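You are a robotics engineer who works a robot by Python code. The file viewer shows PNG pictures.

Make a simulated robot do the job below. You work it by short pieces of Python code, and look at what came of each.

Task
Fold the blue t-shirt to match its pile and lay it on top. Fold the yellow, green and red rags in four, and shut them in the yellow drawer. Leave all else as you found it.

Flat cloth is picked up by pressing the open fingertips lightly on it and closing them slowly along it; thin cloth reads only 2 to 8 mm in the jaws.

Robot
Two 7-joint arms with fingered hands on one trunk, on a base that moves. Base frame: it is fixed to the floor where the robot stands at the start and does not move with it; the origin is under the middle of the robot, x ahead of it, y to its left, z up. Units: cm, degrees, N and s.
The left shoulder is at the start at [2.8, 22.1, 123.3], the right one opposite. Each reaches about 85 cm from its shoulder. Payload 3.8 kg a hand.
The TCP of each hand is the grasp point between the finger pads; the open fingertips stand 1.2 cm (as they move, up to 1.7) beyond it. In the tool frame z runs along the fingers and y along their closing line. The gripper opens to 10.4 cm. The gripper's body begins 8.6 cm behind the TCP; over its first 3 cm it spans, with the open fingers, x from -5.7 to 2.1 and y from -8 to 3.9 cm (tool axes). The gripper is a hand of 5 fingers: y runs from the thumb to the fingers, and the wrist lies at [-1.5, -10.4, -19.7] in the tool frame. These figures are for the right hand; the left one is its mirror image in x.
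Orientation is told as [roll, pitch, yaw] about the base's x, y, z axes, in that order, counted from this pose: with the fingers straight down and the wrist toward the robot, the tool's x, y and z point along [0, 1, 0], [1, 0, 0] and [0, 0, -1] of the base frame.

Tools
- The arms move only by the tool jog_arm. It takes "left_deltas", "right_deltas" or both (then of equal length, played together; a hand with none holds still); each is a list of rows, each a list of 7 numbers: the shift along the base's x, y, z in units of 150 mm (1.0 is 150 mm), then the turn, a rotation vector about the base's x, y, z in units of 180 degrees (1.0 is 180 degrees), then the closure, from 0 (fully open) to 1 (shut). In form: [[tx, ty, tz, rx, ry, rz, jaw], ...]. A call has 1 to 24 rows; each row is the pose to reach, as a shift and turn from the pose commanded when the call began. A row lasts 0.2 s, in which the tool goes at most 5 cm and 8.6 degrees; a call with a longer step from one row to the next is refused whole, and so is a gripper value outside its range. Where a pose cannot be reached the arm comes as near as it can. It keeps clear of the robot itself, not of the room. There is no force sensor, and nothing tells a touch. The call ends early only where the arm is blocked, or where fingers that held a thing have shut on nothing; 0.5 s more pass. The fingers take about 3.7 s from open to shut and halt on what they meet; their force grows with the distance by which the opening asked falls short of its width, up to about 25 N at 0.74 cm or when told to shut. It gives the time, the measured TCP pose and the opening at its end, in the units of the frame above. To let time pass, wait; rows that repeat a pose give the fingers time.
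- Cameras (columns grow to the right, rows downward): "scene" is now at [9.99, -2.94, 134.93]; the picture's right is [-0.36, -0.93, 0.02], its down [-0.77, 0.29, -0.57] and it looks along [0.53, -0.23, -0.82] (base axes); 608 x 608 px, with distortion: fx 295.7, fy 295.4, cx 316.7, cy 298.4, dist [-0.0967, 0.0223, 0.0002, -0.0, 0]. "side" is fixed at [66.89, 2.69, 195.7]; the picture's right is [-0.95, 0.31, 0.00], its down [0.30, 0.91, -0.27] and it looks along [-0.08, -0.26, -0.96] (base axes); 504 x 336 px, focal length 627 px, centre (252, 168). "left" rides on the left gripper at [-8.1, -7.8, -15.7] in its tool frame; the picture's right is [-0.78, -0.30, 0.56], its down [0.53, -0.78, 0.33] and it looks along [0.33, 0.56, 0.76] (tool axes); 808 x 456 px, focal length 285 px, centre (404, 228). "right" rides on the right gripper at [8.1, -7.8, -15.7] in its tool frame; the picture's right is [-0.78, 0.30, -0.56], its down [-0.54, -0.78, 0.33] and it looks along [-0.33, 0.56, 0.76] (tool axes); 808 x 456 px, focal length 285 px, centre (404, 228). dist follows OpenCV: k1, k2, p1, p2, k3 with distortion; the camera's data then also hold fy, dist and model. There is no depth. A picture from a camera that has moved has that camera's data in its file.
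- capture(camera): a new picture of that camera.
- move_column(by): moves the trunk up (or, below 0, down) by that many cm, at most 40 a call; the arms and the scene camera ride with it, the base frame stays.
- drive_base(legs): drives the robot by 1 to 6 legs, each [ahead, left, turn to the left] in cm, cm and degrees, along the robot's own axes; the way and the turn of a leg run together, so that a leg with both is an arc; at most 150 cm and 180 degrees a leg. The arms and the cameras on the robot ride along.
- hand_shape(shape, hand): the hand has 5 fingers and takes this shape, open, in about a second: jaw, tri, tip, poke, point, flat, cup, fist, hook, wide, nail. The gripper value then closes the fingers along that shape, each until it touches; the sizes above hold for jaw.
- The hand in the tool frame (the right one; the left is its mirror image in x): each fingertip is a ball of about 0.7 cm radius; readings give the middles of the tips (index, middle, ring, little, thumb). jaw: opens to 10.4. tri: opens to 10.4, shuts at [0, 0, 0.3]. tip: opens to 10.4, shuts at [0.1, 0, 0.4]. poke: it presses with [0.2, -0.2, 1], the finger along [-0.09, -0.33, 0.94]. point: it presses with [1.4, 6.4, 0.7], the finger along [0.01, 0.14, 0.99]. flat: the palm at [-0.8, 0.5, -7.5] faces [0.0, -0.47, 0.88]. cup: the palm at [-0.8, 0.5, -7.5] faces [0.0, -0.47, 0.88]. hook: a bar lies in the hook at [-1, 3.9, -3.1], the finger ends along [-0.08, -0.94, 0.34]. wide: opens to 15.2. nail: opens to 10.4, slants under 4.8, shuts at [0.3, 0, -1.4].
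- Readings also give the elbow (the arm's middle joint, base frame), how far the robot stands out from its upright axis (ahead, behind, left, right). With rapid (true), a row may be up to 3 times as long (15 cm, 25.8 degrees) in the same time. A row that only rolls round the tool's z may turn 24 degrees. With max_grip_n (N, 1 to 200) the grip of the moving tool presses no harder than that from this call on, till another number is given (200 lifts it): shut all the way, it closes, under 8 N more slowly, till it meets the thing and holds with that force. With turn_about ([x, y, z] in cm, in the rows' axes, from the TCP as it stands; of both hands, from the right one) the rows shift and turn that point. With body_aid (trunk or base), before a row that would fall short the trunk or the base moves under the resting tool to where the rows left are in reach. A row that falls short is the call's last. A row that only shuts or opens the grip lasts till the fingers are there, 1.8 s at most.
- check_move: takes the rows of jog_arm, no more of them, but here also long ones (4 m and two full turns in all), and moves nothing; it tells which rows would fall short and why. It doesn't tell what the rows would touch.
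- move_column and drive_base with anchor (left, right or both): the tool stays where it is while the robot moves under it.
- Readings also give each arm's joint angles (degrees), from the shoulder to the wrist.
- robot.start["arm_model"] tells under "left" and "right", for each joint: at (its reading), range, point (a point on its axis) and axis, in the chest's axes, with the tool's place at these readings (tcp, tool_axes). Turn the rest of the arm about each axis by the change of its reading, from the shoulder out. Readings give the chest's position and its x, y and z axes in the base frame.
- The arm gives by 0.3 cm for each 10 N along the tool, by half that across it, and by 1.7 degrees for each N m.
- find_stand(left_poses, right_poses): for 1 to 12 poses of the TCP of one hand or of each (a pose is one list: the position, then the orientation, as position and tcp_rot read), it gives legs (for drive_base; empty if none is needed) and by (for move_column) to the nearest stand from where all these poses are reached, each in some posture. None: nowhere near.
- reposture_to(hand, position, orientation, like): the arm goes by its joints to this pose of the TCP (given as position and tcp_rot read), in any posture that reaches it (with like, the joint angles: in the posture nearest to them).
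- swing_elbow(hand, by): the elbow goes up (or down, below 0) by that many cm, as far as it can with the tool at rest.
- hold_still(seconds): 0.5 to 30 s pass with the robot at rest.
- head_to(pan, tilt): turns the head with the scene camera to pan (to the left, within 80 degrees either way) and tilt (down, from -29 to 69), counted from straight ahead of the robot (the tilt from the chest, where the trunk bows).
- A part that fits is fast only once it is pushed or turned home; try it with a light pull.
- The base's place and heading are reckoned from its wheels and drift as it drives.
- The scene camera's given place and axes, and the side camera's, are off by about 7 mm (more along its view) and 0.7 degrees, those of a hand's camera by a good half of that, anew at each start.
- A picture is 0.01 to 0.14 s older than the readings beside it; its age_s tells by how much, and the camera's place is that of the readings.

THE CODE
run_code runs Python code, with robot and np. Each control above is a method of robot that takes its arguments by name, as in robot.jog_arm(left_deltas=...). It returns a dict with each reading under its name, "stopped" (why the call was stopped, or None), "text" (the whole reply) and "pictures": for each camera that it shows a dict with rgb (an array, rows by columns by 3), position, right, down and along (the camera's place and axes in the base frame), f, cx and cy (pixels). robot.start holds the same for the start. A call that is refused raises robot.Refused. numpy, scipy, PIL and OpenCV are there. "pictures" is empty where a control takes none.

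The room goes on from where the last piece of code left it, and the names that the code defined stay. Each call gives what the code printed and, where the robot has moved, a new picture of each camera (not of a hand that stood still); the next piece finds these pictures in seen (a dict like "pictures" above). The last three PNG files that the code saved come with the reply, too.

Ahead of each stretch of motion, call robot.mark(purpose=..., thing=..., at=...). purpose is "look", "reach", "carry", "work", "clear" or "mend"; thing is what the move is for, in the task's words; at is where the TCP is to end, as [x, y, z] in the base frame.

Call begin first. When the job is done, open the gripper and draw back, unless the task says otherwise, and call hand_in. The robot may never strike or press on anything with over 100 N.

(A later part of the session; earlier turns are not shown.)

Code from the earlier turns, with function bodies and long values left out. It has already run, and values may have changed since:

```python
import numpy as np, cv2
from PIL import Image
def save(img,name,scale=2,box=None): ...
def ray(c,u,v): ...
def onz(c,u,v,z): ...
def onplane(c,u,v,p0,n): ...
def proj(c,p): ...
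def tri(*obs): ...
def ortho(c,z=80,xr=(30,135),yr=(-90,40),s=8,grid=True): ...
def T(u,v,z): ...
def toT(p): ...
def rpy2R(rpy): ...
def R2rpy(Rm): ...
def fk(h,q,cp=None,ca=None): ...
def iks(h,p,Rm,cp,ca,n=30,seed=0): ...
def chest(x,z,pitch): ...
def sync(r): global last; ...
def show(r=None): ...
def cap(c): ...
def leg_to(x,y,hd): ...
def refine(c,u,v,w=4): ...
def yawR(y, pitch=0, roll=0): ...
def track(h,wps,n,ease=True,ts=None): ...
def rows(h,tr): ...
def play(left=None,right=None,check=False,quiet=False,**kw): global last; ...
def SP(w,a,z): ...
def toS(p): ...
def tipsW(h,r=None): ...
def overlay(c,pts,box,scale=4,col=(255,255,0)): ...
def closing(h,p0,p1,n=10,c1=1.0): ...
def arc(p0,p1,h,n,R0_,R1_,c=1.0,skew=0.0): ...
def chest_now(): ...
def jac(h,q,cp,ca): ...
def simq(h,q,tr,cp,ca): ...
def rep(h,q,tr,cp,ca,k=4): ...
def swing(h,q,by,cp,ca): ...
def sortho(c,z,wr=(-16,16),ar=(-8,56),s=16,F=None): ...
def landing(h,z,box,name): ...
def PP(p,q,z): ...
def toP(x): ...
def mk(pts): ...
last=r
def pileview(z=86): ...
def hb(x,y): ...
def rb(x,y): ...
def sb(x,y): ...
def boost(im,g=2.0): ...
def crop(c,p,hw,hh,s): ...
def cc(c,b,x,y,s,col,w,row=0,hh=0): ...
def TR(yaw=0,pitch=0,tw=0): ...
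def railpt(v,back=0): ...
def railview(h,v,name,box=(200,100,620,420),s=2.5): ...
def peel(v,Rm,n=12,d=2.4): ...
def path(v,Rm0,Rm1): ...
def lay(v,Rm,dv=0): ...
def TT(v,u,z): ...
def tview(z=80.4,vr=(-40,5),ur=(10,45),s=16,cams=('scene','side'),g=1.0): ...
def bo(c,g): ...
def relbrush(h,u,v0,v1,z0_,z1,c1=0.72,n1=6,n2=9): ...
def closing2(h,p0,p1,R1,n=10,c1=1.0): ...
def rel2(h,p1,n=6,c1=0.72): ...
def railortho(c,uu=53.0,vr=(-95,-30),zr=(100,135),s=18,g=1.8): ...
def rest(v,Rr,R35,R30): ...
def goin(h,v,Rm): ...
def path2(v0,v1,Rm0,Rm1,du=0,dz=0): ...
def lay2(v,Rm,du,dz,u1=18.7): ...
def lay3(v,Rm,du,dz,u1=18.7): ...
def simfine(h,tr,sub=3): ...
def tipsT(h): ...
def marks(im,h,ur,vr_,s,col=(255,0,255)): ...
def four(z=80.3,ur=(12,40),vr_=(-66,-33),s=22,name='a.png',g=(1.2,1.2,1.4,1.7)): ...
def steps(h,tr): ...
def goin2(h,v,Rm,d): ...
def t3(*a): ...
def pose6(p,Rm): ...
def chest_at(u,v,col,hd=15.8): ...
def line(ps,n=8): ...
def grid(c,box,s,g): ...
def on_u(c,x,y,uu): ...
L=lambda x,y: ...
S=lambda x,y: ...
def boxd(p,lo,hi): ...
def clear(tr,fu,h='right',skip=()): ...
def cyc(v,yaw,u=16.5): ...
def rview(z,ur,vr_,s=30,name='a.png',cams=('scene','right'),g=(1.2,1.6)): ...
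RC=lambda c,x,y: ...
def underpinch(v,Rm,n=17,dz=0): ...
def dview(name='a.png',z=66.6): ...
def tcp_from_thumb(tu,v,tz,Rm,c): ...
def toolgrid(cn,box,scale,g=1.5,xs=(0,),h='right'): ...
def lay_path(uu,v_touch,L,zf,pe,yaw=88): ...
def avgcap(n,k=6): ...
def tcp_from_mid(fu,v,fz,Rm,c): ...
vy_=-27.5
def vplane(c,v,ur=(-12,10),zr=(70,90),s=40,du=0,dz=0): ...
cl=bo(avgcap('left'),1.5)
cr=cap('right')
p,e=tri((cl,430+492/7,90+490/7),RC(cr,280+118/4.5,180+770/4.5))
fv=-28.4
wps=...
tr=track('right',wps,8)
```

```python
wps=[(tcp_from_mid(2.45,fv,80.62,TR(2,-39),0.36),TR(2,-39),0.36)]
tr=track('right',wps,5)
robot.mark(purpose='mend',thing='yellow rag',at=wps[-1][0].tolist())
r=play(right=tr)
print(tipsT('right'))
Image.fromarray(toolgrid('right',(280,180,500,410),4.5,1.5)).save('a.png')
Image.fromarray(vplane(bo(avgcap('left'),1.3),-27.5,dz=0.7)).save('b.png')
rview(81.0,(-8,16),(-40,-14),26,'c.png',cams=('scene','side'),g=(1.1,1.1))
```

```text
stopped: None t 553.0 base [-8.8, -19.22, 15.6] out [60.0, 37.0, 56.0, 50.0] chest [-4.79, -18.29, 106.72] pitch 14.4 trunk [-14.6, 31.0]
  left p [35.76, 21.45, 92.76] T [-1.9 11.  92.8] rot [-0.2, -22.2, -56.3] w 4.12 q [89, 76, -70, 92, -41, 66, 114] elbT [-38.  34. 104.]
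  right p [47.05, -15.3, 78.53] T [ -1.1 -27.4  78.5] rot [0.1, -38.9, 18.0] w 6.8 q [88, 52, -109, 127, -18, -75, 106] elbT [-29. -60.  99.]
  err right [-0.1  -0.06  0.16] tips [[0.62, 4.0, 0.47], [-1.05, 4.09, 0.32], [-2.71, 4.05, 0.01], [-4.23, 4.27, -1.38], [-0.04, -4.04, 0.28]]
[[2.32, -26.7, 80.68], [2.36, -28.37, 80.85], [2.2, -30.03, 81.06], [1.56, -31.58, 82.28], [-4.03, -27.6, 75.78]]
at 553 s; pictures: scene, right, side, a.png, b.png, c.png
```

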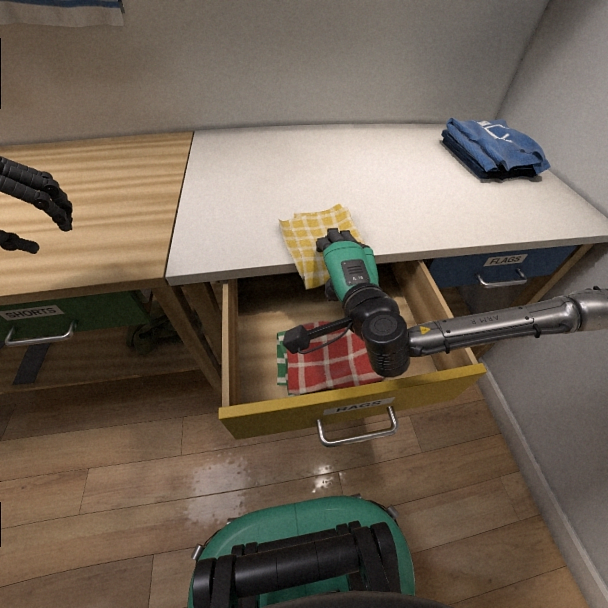

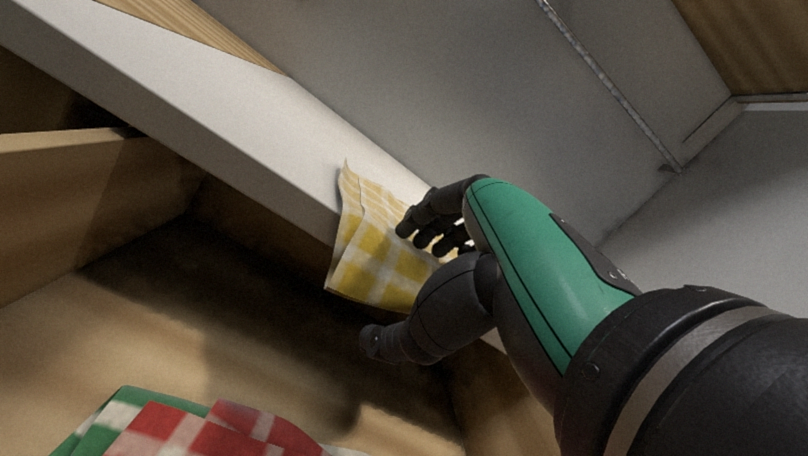

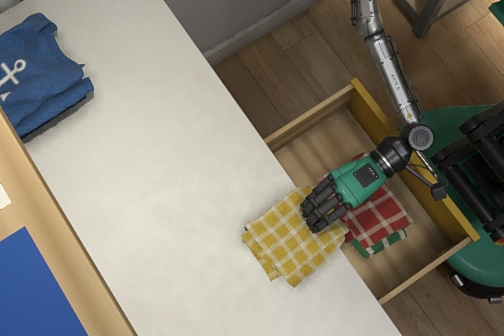

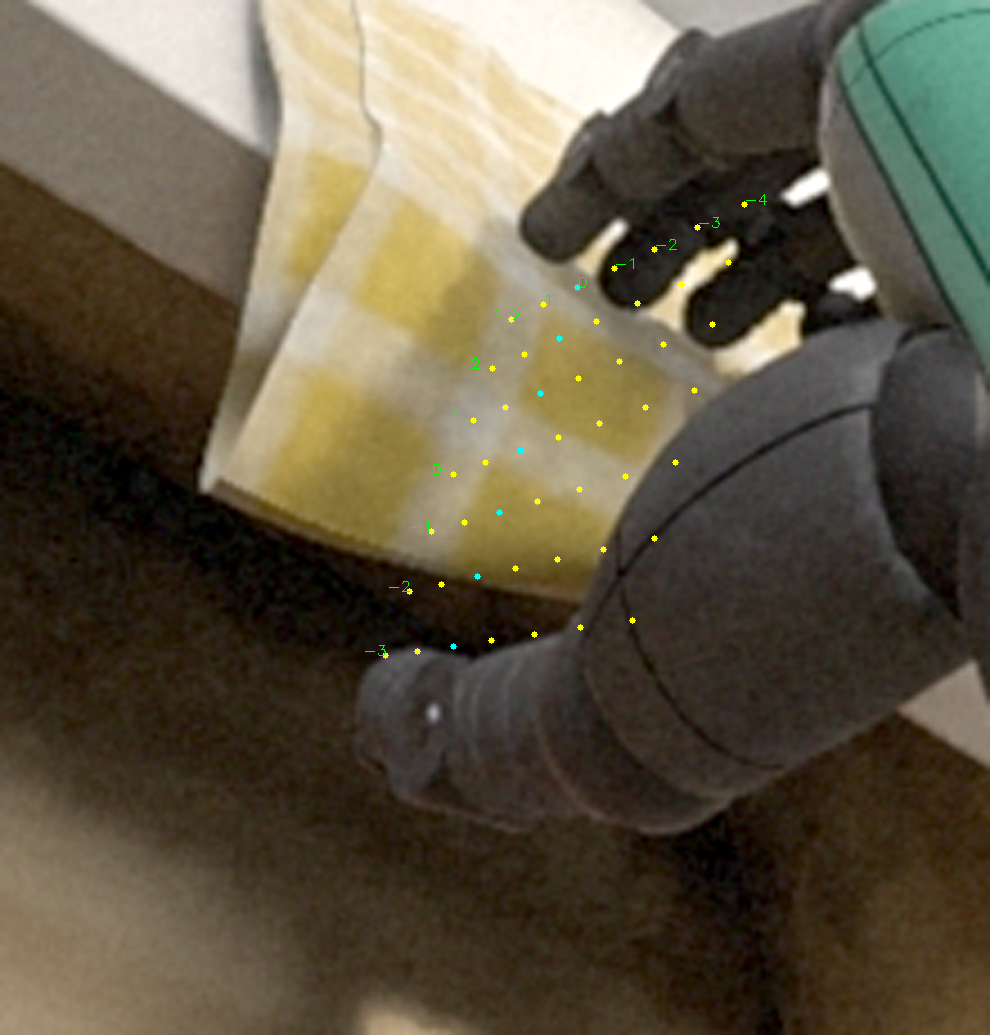

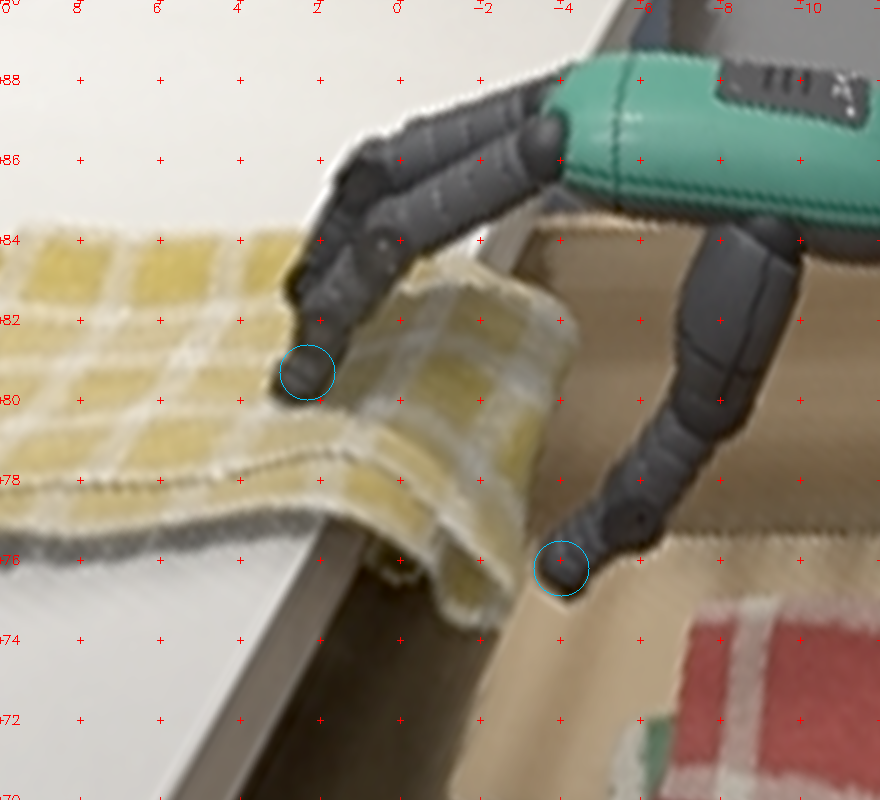

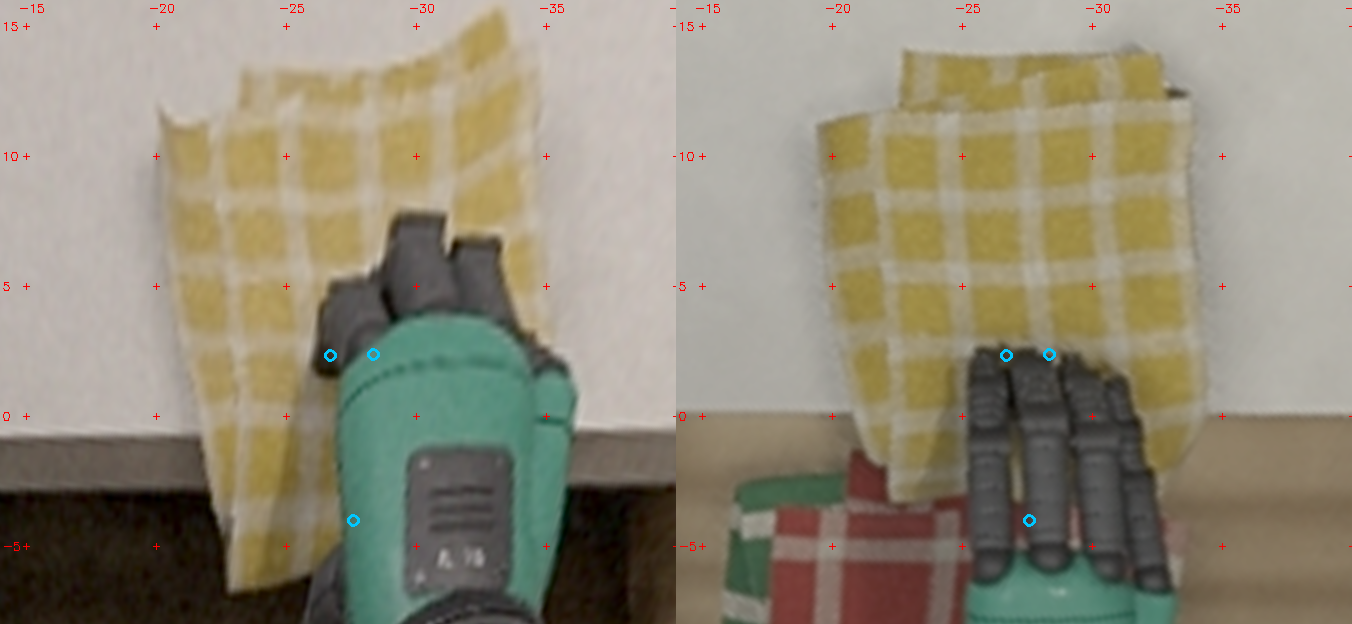

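```python
def TH(u,z,p,c,v=None,yaw=2): 
    Rm=TR(yaw,p); return (tcp_from_thumb(u,vy_ if v is None else v,z,Rm,c),Rm,c)
wps=[TH(-3.9,74.9,-43,0.2),TH(-2.2,74.0,-47,0.1),TH(0.1,73.9,-50,0.1)]
tr=track('right',wps,9,ease=False,ts=[3,6,9])
print(steps('right',tr)); print([c for c in clear(tr,-21.9,skip=('top',))])
for p,Rm,c in tr:
    s=6-5.3*c; print(toT(p+Rm@np.array([0,-s,0.3])).round(1), toT(p+Rm@np.array([-1.1,s,0.37])).round(1))
print(robot.start['arm_model']['right']['range'])
cp,ca=chest_now(); rep('right',np.array(last['right_joint angles']),tr,cp,ca,4)
play(right=tr,check=True)
```

```text
(np.float64(0.72), np.float64(1.33))
[(np.float64(4.6), 'front', 11), (np.float64(4.2), 'front', 11), (np.float64(3.7), 'front', 11), (np.float64(3.2), 'front', 11), (np.float64(2.6), 'front', 11), (np.float64(2.2), 'front', 11), (np.float64(2.0), 'front', 11), (np.float64(1.9), 'front', 11), (np.float64(1.9), 'front', 11)]
[ -4.  -27.5  75.4] [  2.7 -28.4  81. ]
[ -4.  -27.5  75.2] [  3.  -28.4  81.3]
[ -3.9 -27.5  74.9] [  3.4 -28.3  81.6]
[ -3.5 -27.5  74.6] [  3.9 -28.3  81.7]
[ -2.9 -27.5  74.3] [  4.6 -28.3  81.8]
[ -2.2 -27.5  74. ] [  5.3 -28.3  82. ]
[ -1.5 -27.5  73.9] [  5.9 -28.3  82. ]
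[ -0.7 -27.5  73.9] [  6.6 -28.3  82.1]
[  0.1 -27.5  73.9] [  7.2 -28.4  82.2]
[[-66.0, 170.0], [-23.0, 147.0], [-147.0, 147.0], [2.0, 144.0], [-164.0, 164.0], [-115.0, 115.0], [-172.0, 172.0]]
   right 0 [87, 51, -110, 126, -21, -76, 107] elbT [-29. -59.  99.] wrT [-22. -30.  87.] res 0.0
   right 4 [86, 49, -110, 122, -28, -76, 110] elbT [-28. -59.  98.] wrT [-21. -30.  85.] res 0.0
   right 8 [85, 47, -110, 115, -32, -75, 114] elbT [-28. -58.  98.] wrT [-18. -30.  83.] res 0.0
every row is in reach
right fingertips at the last pose, as now bent (base frame): [[53.9, -12.6, 81.1], [54.4, -14.2, 81.2], [54.6, -15.8, 81.5], [54.2, -17.5, 82.5], [49.0, -14.8, 75.0]]
at 553 s; pictures: scene, side
```

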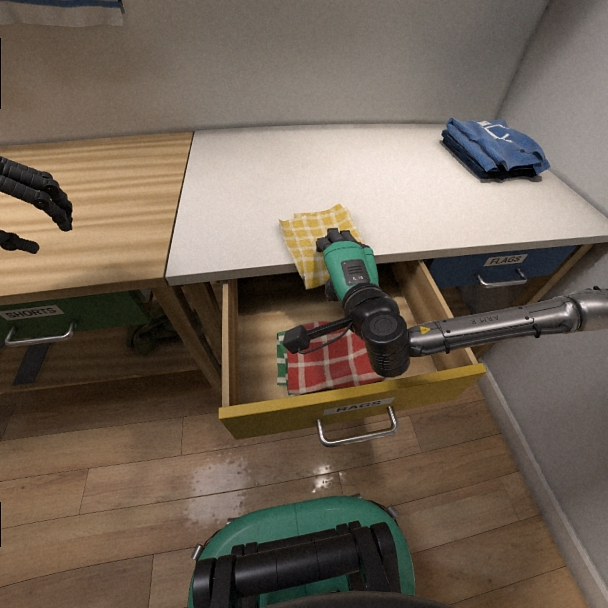

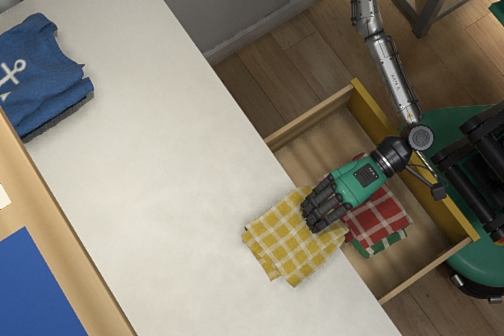

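```python
wps=[TH(-4.2,75.7,-41,0.26),TH(-3.7,74.9,-44,0.15),TH(-2.0,74.1,-47,0.08),TH(0.1,73.9,-50,0.08)]
tr=track('right',wps,10,ease=False,ts=[2,4.2,7,10])
robot.mark(purpose='reach',thing='yellow rag',at=wps[-1][0].tolist())
r=play(right=tr)
print(tipsT('right'))
Image.fromarray(toolgrid('right',(280,200,500,430),4.5,1.9)).save('a.png')
Image.fromarray(vplane(bo(avgcap('left'),1.5),-27.5,dz=0.7)).save('b.png')
rview(81.0,(-8,16),(-40,-14),26,'c.png',cams=('scene','side'),g=(1.1,1.1))
```

```text
stopped: None t 555.6 base [-8.8, -19.22, 15.5] out [64.0, 37.0, 56.0, 49.0] chest [-4.79, -18.29, 106.79] pitch 14.4 trunk [-14.6, 31.0]
  left p [35.78, 21.46, 92.75] T [-1.9 11.  92.8] rot [-0.2, -22.2, -56.3] w 4.12 q [89, 76, -70, 92, -41, 65, 113] elbT [-38.  34. 104.]
  right p [51.33, -14.08, 78.44] T [  3.4 -27.4  78.4] rot [0.1, -49.7, 18.0] w 9.48 q [85, 47, -110, 116, -32, -74, 114] elbT [-28. -58.  98.]
  err right [-0.05 -0.07  0.08] tips [[0.59, 5.46, 0.39], [-1.07, 5.58, 0.45], [-2.8, 5.5, 0.04], [-4.25, 5.47, -1.76], [-0.03, -5.61, 0.37]]
[[7.19, -26.7, 82.35], [7.38, -28.36, 82.4], [7.08, -30.1, 82.61], [5.75, -31.6, 83.75], [0.04, -27.6, 73.92]]
at 556 s; pictures: scene, right, side, a.png, b.png, c.png
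```

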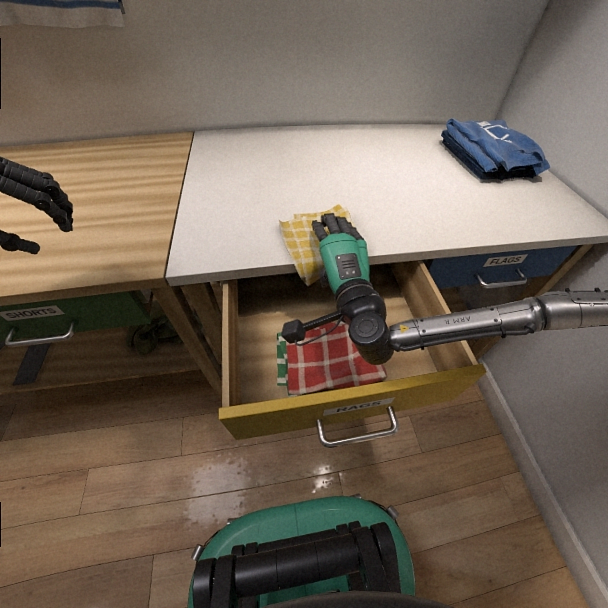

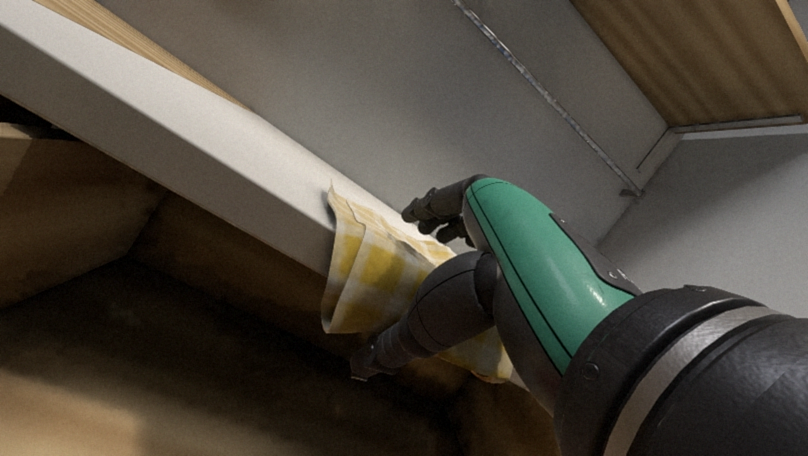

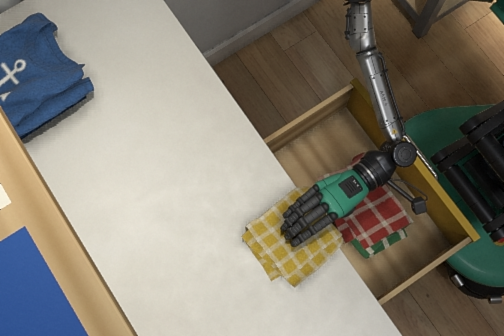

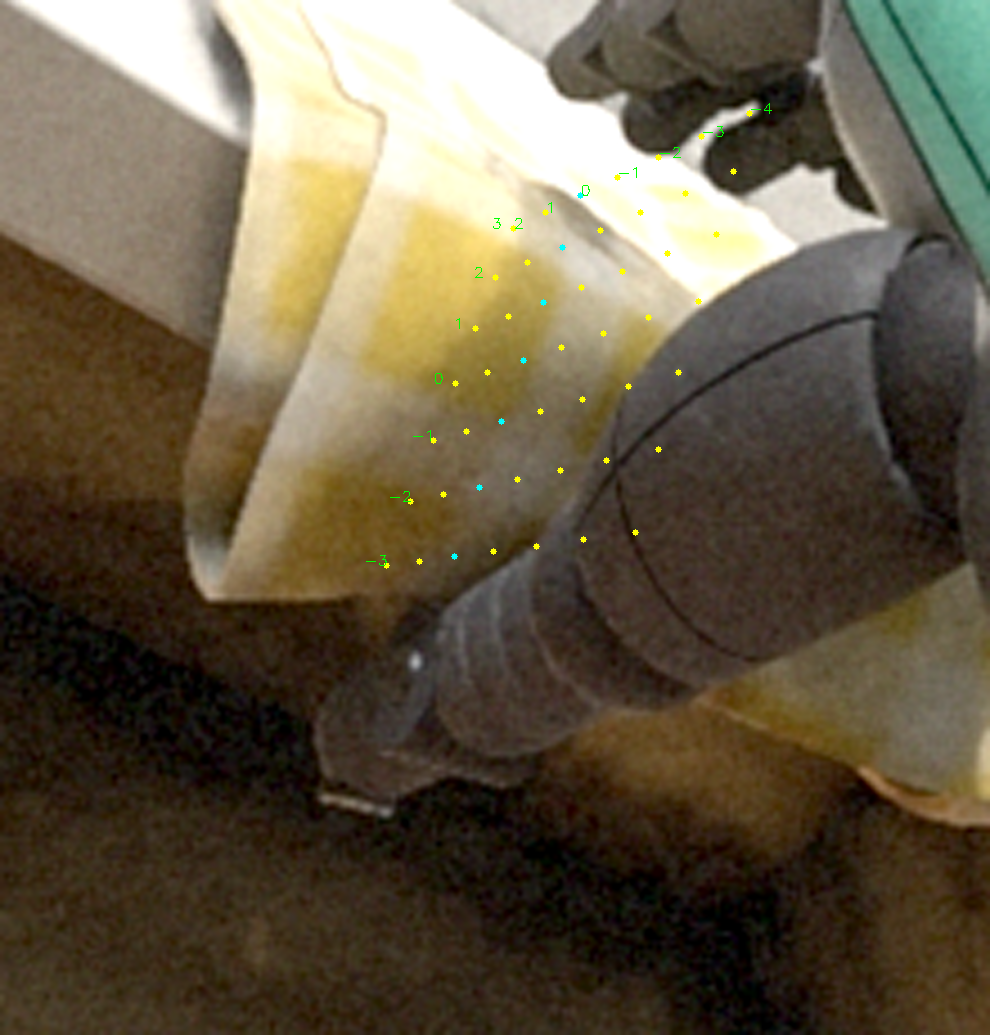

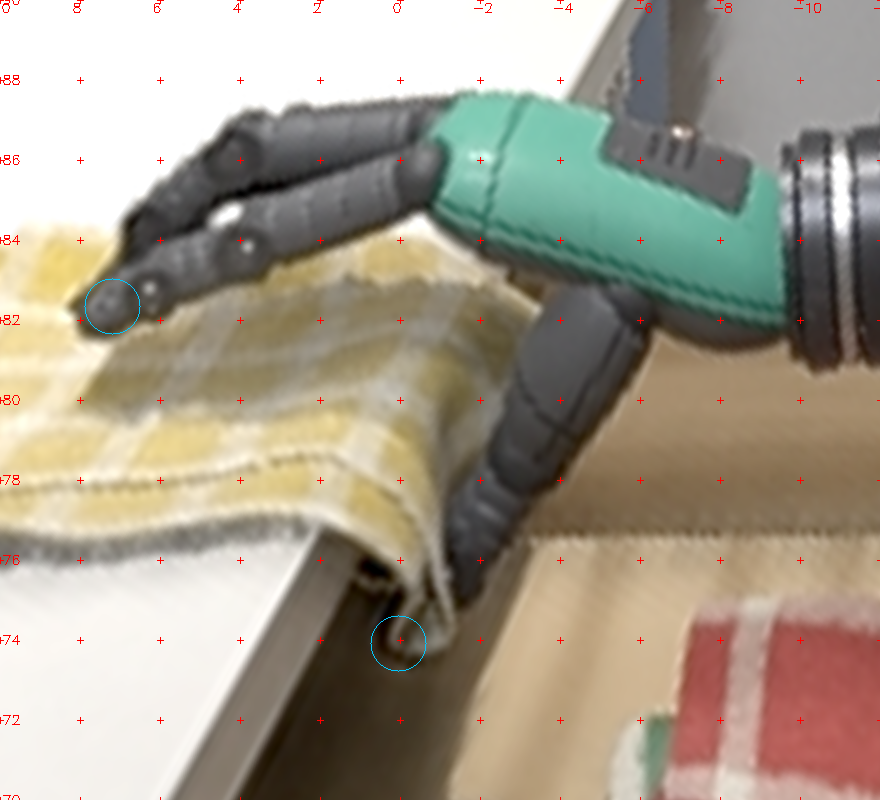

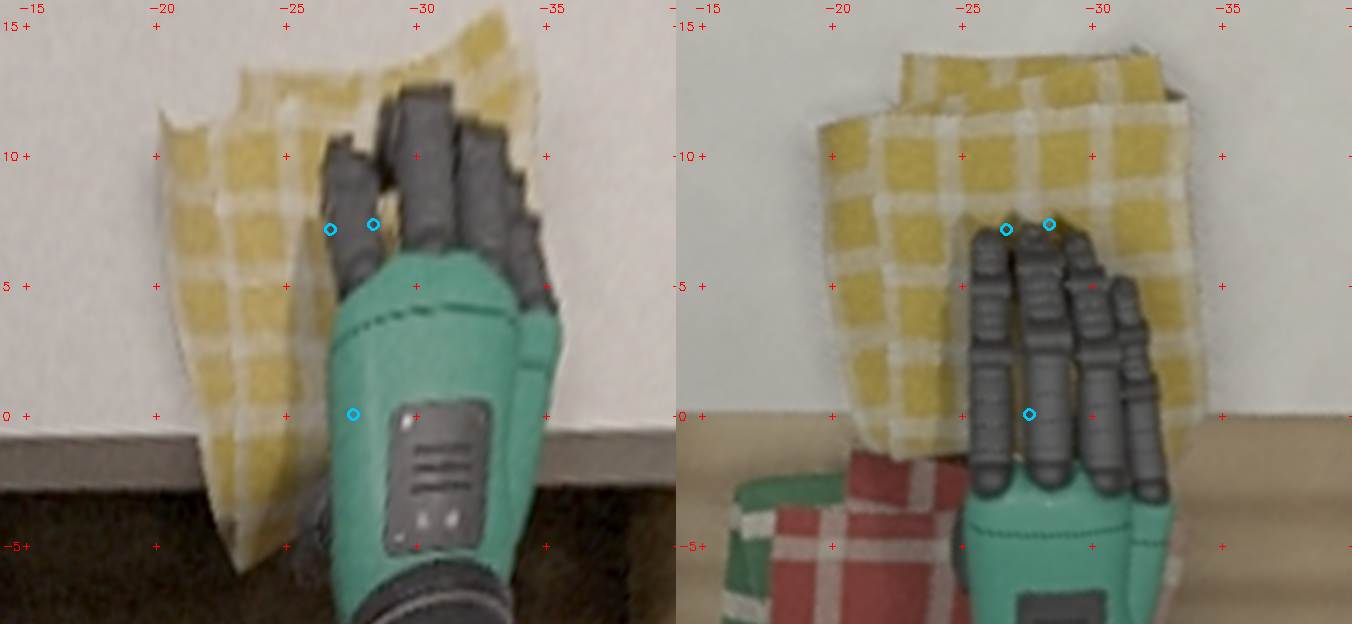

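```python
wps=[TH(-0.7,75.5,-50,0.32),TH(-1.15,77.3,-52,0.5),TH(-1.15,78.6,-53,0.6)]
tr=track('right',wps,11,ease=False,ts=[4.8,8.6,11])
print([c for c in clear(tr,-21.9,skip=('top',))])
for p,Rm,c in tr:
    s=6-5.3*c; print(toT(p+Rm@np.array([0,-s,0.3])).round(1), toT(p+Rm@np.array([-1.1,s,0.37])).round(1))
robot.mark(purpose='reach',thing='yellow rag',at=wps[-1][0].tolist())
r=play(right=tr)
print(tipsT('right'))
Image.fromarray(toolgrid('right',(280,180,500,410),4.5,1.7)).save('a.png')
Image.fromarray(vplane(bo(avgcap('left'),1.4),-27.5,dz=0.7)).save('b.png')
save(bo(cap('scene'),1.3)['rgb'],'c.png',8,(265,195,385,315))
```

```text
[(np.float64(1.9), 'front', 11), (np.float64(1.8), 'front', 11), (np.float64(1.8), 'front', 11), (np.float64(1.8), 'front', 11), (np.float64(1.9), 'front', 11), (np.float64(1.8), 'front', 11), (np.float64(1.8), 'front', 11), (np.float64(1.9), 'front', 11), (np.float64(2.1), 'front', 11), (np.float64(2.3), 'front', 11), (np.float64(2.5), 'front', 11)]
[ -0.1 -27.5  74.2] [  6.8 -28.4  82.3]
[ -0.3 -27.5  74.5] [  6.3 -28.4  82.2]
[ -0.4 -27.5  74.8] [  5.8 -28.4  82.1]
[ -0.6 -27.5  75.2] [  5.3 -28.4  82.1]
[ -0.7 -27.5  75.6] [  4.8 -28.4  82.1]
[ -0.9 -27.5  76. ] [  4.3 -28.4  82.1]
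[ -1.  -27.5  76.5] [  3.8 -28.4  82.3]
[ -1.1 -27.5  77. ] [  3.3 -28.4  82.4]
[ -1.2 -27.5  77.5] [  2.9 -28.5  82.6]
[ -1.2 -27.5  78. ] [  2.6 -28.5  82.8]
[ -1.2 -27.5  78.6] [  2.3 -28.5  83.1]
stopped: None t 558.2 base [-8.8, -19.22, 15.6] out [60.0, 37.0, 56.0, 50.0] chest [-4.75, -18.27, 106.66] pitch 14.5 trunk [-14.6, 31.0]
  left p [35.77, 21.46, 92.75] T [-1.9 11.  92.8] rot [-0.2, -22.2, -56.3] w 4.12 q [89, 76, -70, 92, -41, 66, 114] elbT [-38.  34. 104.]
  right p [48.36, -14.97, 81.09] T [  0.3 -27.5  81.1] rot [-0.4, -53.1, 18.0] w 4.0 q [86, 50, -111, 124, -35, -81, 111] elbT [-29. -59.  98.]
  err right [-0.01 -0.04  0.06] tips [[0.62, 2.71, 0.4], [-1.13, 2.73, 0.43], [-2.77, 2.59, 0.02], [-4.17, 3.89, -1.15], [-0.01, -2.69, 0.22]]
[[2.21, -26.79, 83.01], [2.31, -28.54, 83.02], [1.95, -30.19, 83.16], [1.84, -31.59, 84.91], [-1.15, -27.55, 78.81]]
at 559 s; pictures: scene, right, side, a.png, b.png, c.png
```

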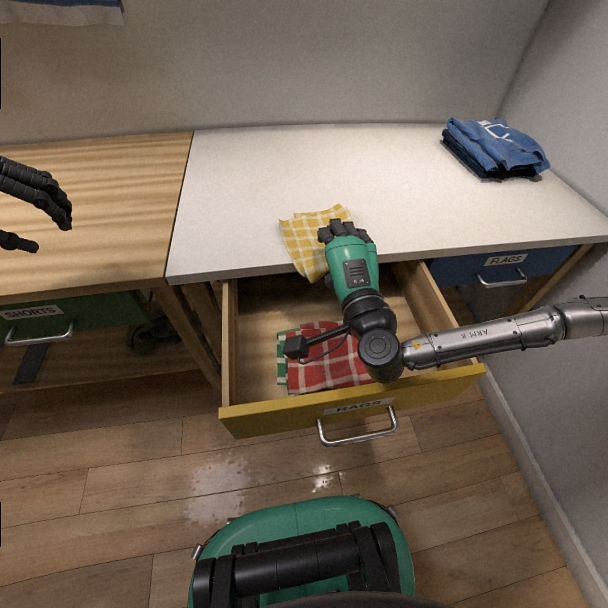

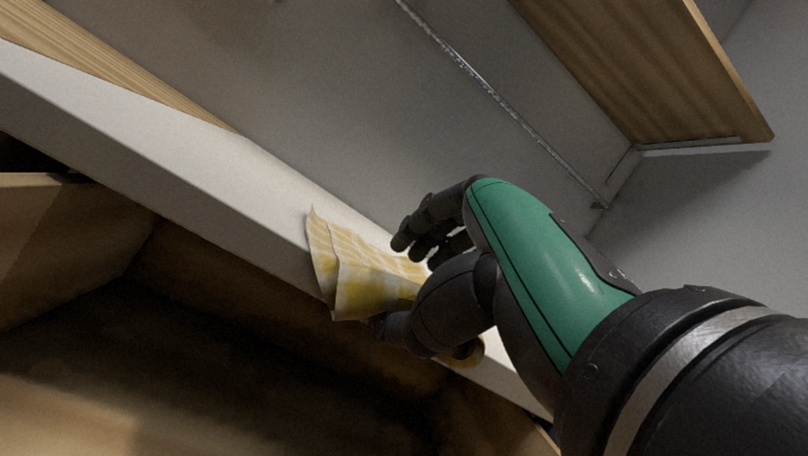

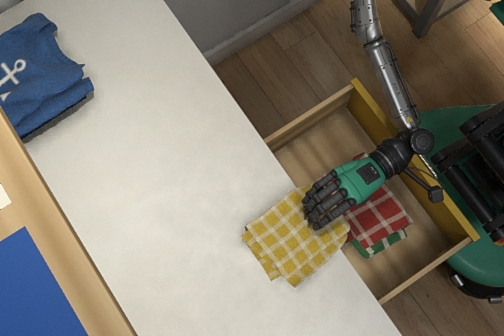

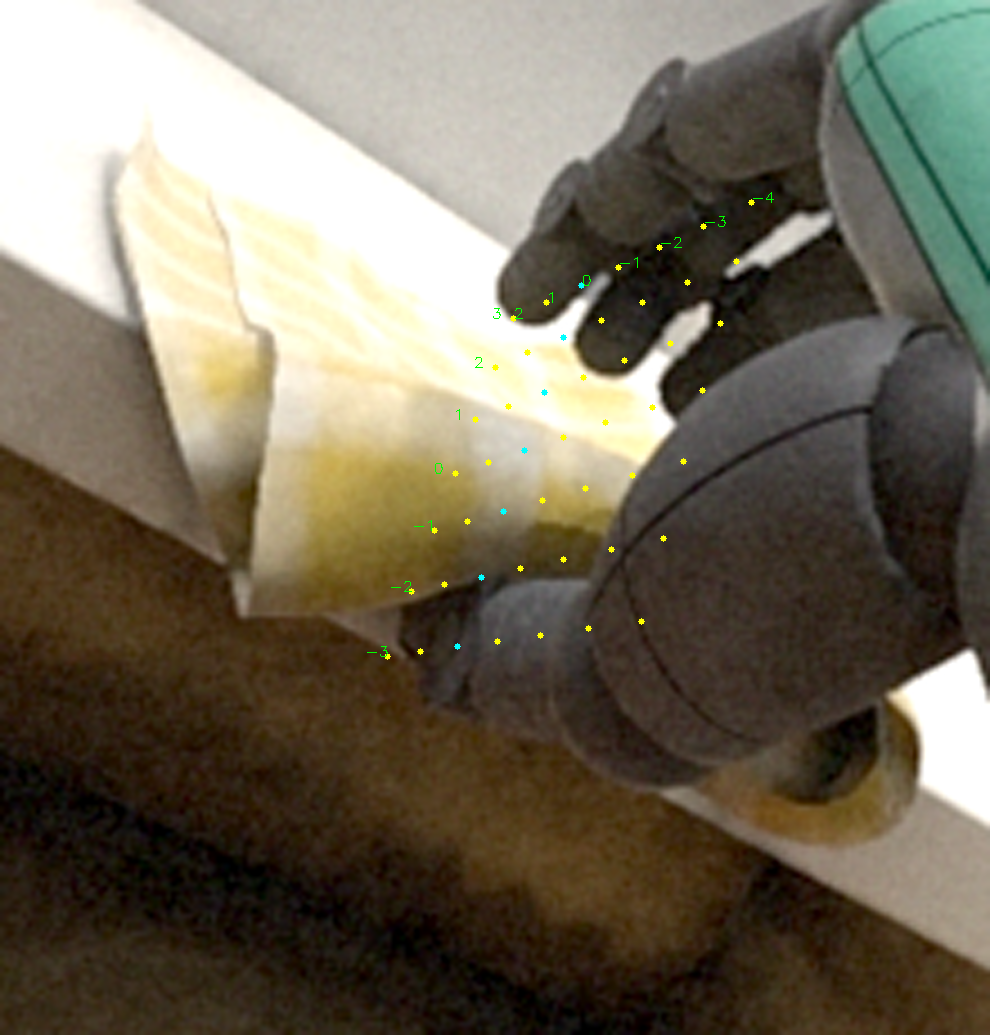

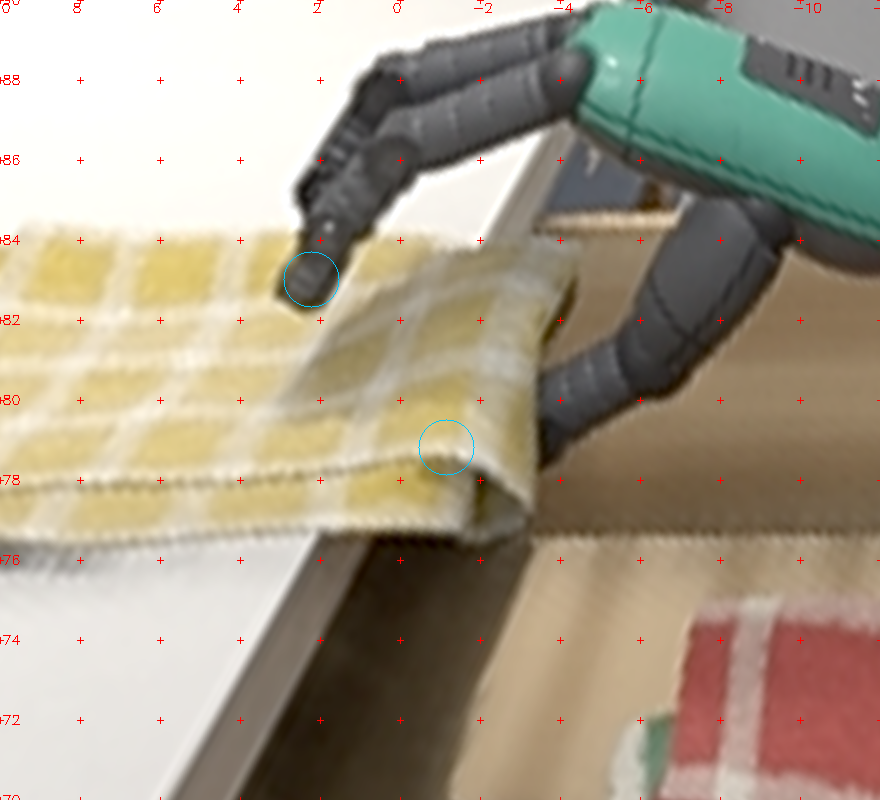

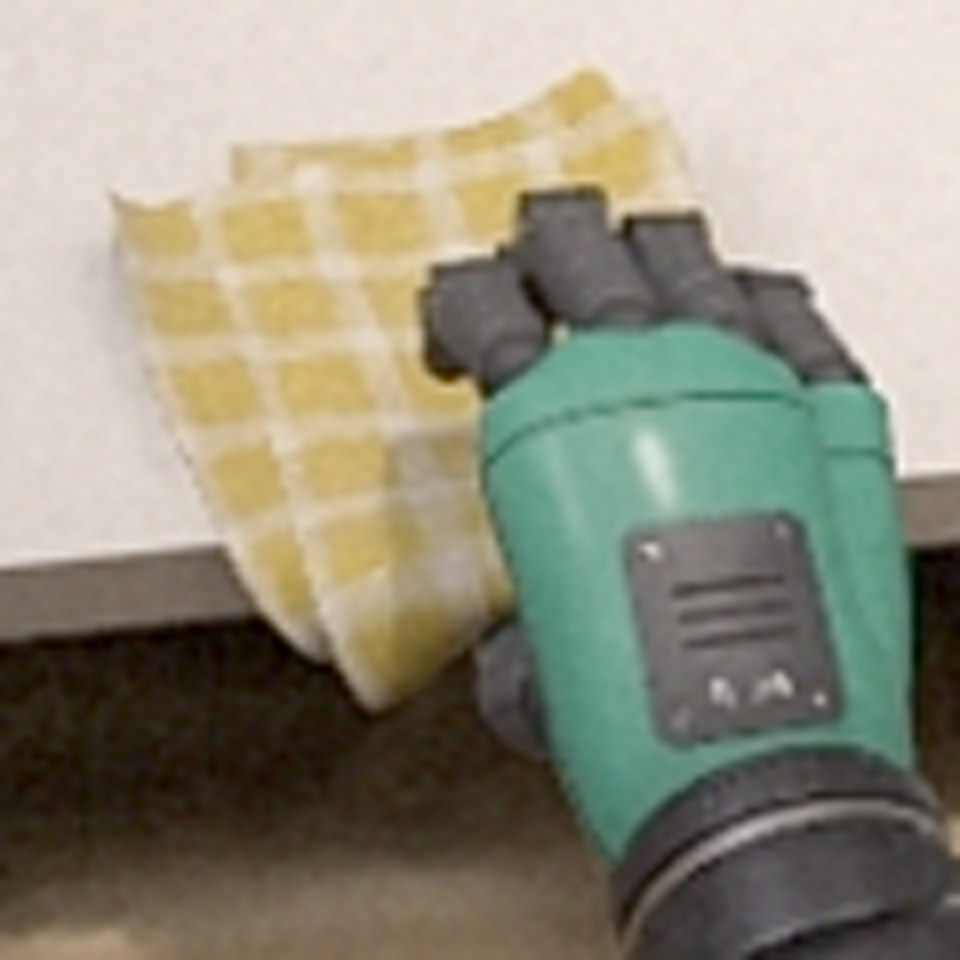

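```python
wps=[TH(-1.05,80.1,-54,0.68),TH(-0.8,81.0,-55,0.82),TH(-0.6,81.2,-55,1.0)]
tr=track('right',wps,10,ease=False,ts=[3,6,10]); tr+=[tr[-1]]
robot.mark(purpose='reach',thing='yellow rag',at=wps[-1][0].tolist())
r=play(right=tr,max_grip_n=16)
print(tipsT('right'))
Image.fromarray(toolgrid('right',(280,180,500,410),4.5,1.7)).save('a.png')
Image.fromarray(vplane(bo(avgcap('left'),1.4),-27.5,dz=0.7)).save('b.png')
save(bo(cap('scene'),1.3)['rgb'],'c.png',8,(265,195,385,315))
```

```text
stopped: None t 561.5 base [-8.8, -19.22, 15.6] out [60.0, 37.0, 56.0, 50.0] chest [-4.86, -18.31, 106.83] pitch 14.3 trunk [-14.6, 31.0]
  left p [35.75, 21.46, 92.76] T [-1.9 11.  92.8] rot [-0.2, -22.2, -56.3] w 4.12 q [89, 76, -70, 92, -41, 65, 113] elbT [-38.  34. 104.]
  right p [47.61, -15.26, 82.05] T [ -0.5 -27.6  82. ] rot [-0.3, -54.9, 18.0] w 0.8 q [86, 51, -112, 125, -38, -82, 112] elbT [-29. -59.  98.]
  err right [-0.05 -0.08  0.1 ] tips [[0.49, 1.09, 0.39], [-1.08, 0.94, 0.35], [-2.75, 0.55, -0.1], [-4.3, 0.76, -1.15], [0.08, -0.55, 0.09]]
[[0.41, -27.04, 82.72], [0.35, -28.61, 82.62], [-0.19, -30.3, 82.57], [-0.87, -31.87, 83.35], [-0.76, -27.49, 81.55]]
at 562 s; pictures: scene, right, side, a.png, b.png, c.png
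```

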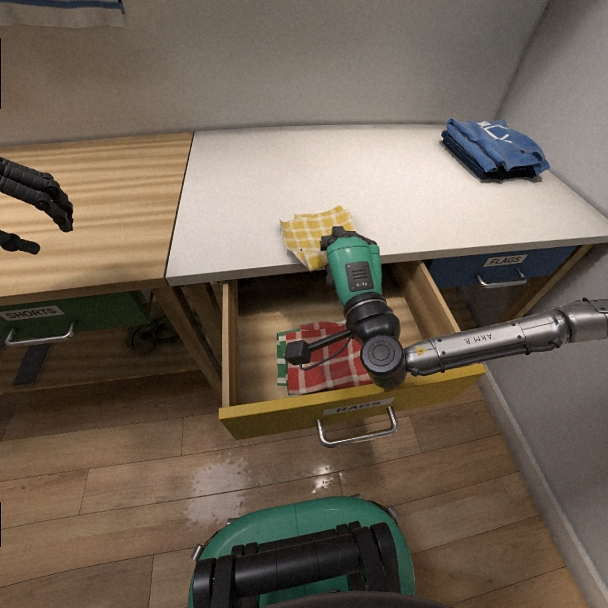

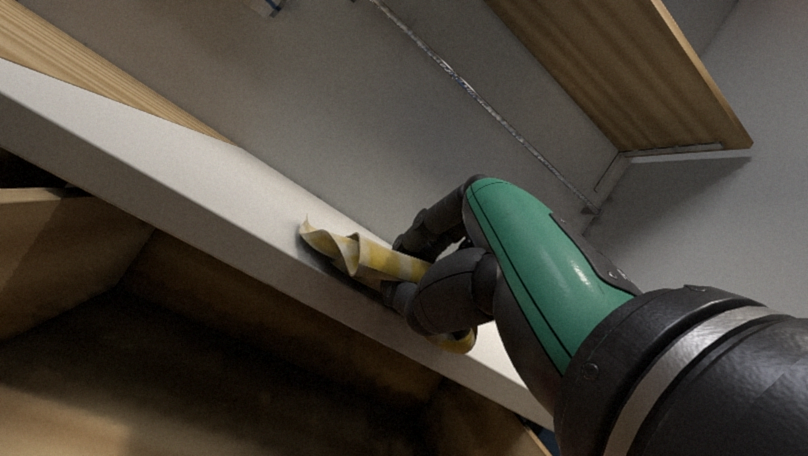

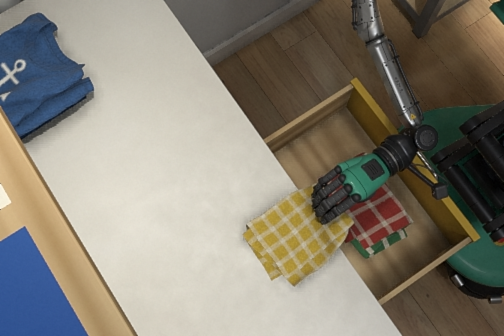

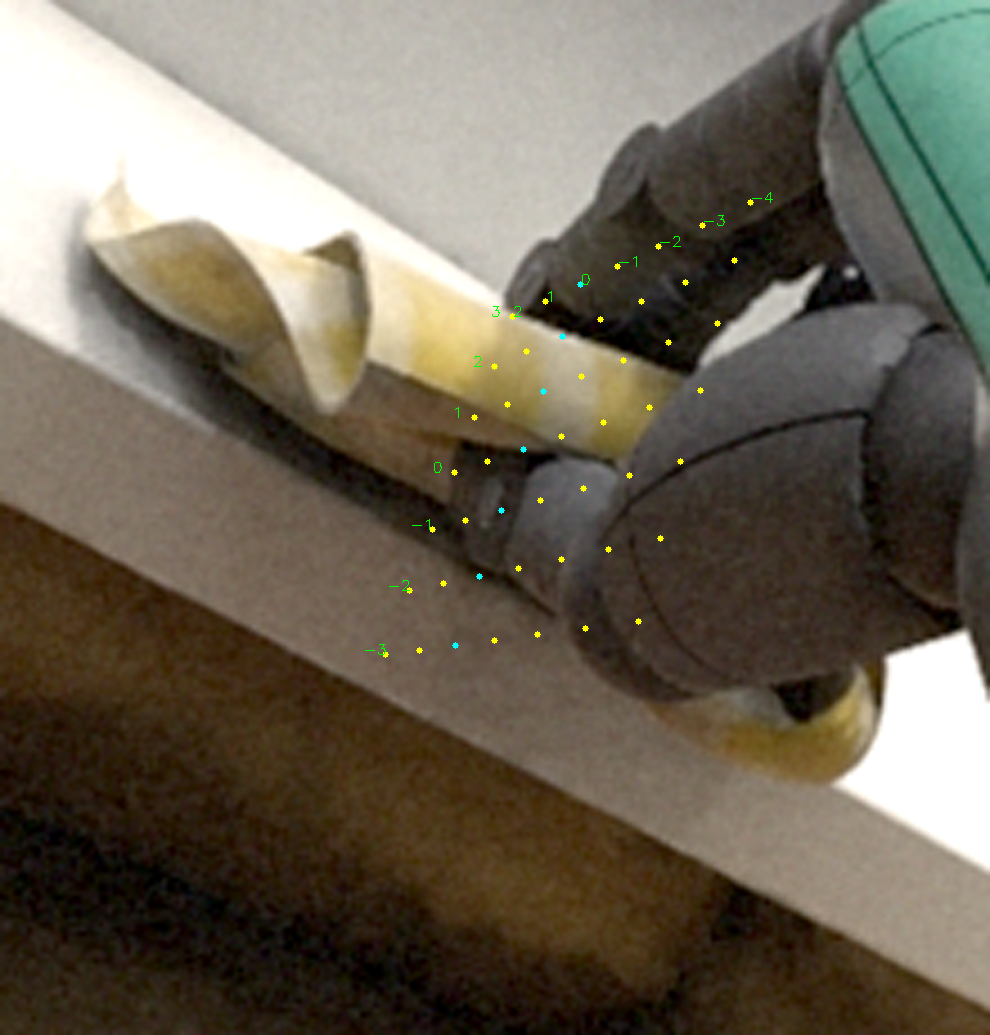

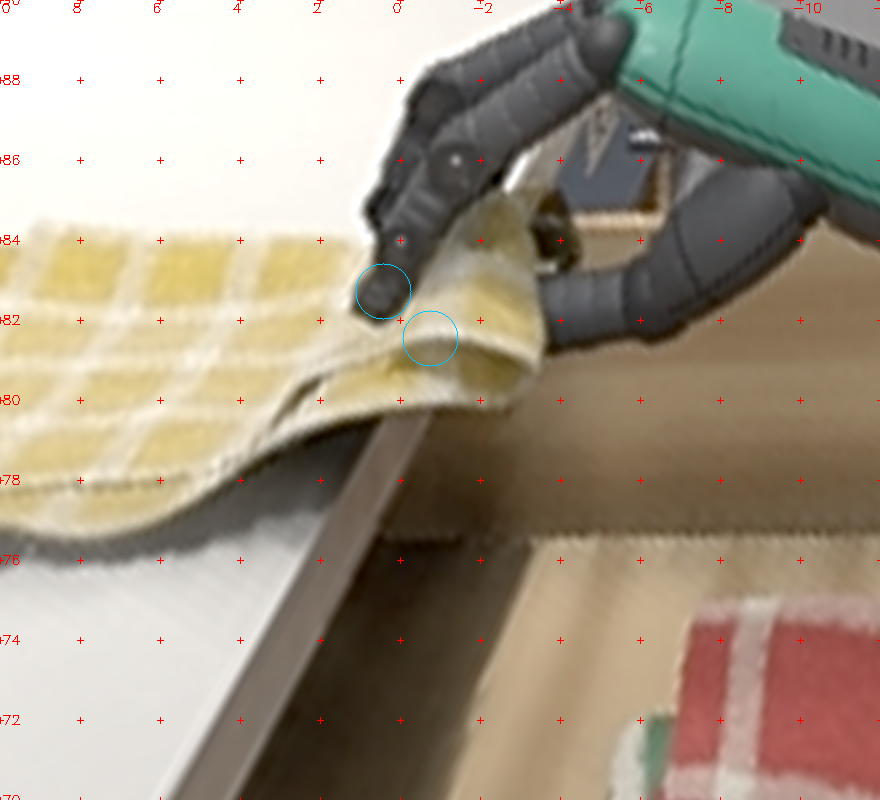

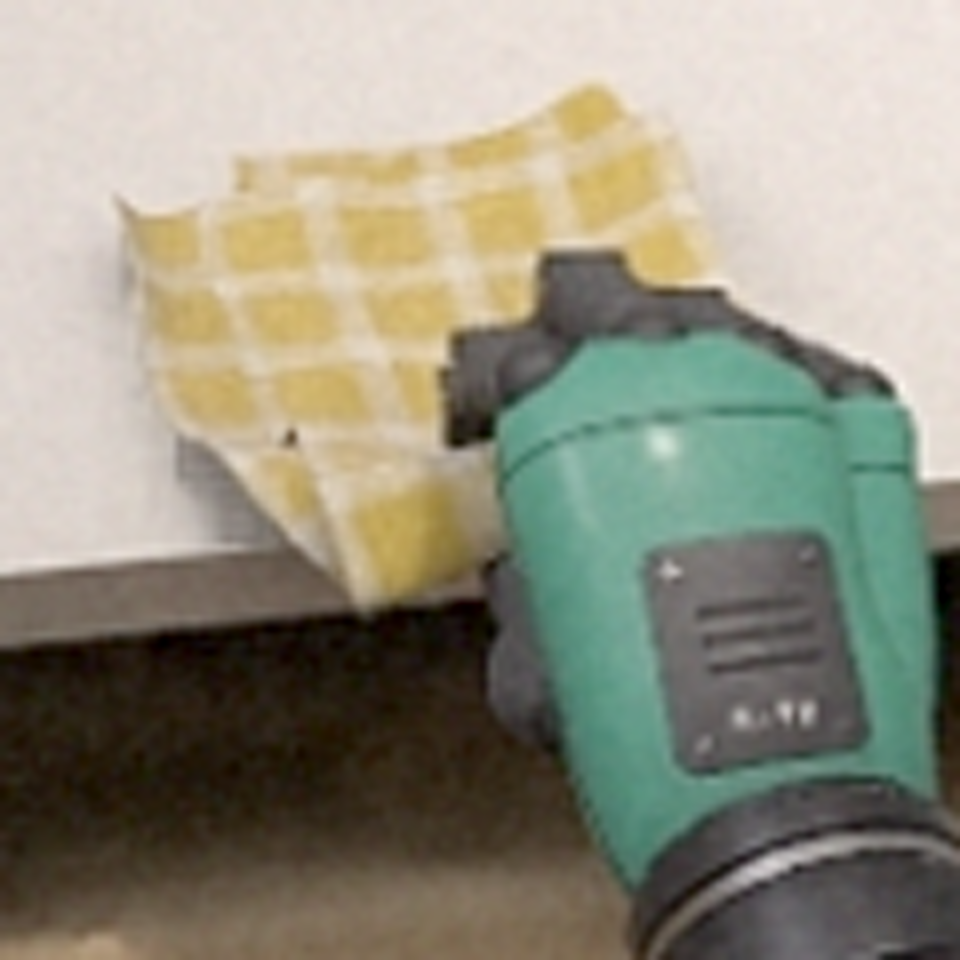

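```python
v0=vy_
wps=[(T(0.6,v0,85.3),TR(2,-44),1.0),(T(3.0,v0,91.0),TR(2,-28),1.0)]
tr=track('right',wps,8)
robot.mark(purpose='carry',thing='yellow rag',at=wps[-1][0].tolist())
r=play(right=tr)
save(bo(cap('right'),1.4)['rgb'],'a.png',3.2,(250,170,530,440))
save(bo(cap('left'),1.2)['rgb'],'b.png',5,(380,40,560,220))
save(bo(cap('scene'),1.2)['rgb'],'c.png',6,(250,140,400,290))
```

```text
stopped: None t 563.9 base [-8.8, -19.22, 15.5] out [62.0, 37.0, 56.0, 50.0] chest [-4.82, -18.3, 106.81] pitch 14.4 trunk [-14.6, 31.0]
  left p [35.78, 21.46, 92.75] T [-1.9 11.  92.8] rot [-0.2, -22.2, -56.3] w 4.12 q [89, 76, -70, 92, -41, 65, 113] elbT [-38.  34. 104.]
  right p [50.96, -14.25, 91.07] T [  3.  -27.5  91.1] rot [0.2, -28.0, 17.8] w 0.22 q [105, 53, -95, 126, 23, -70, 85] elbT [-28. -60. 106.]
  err right [-0.01 -0.01  0.07] tips [[0.64, 0.97, 0.43], [-1.11, 0.85, 0.41], [-2.84, 0.3, -0.02], [-4.2, 0.34, -1.23], [0.11, -0.63, 0.2]]
at 564 s; pictures: scene, right, side, a.png, b.png, c.png
```

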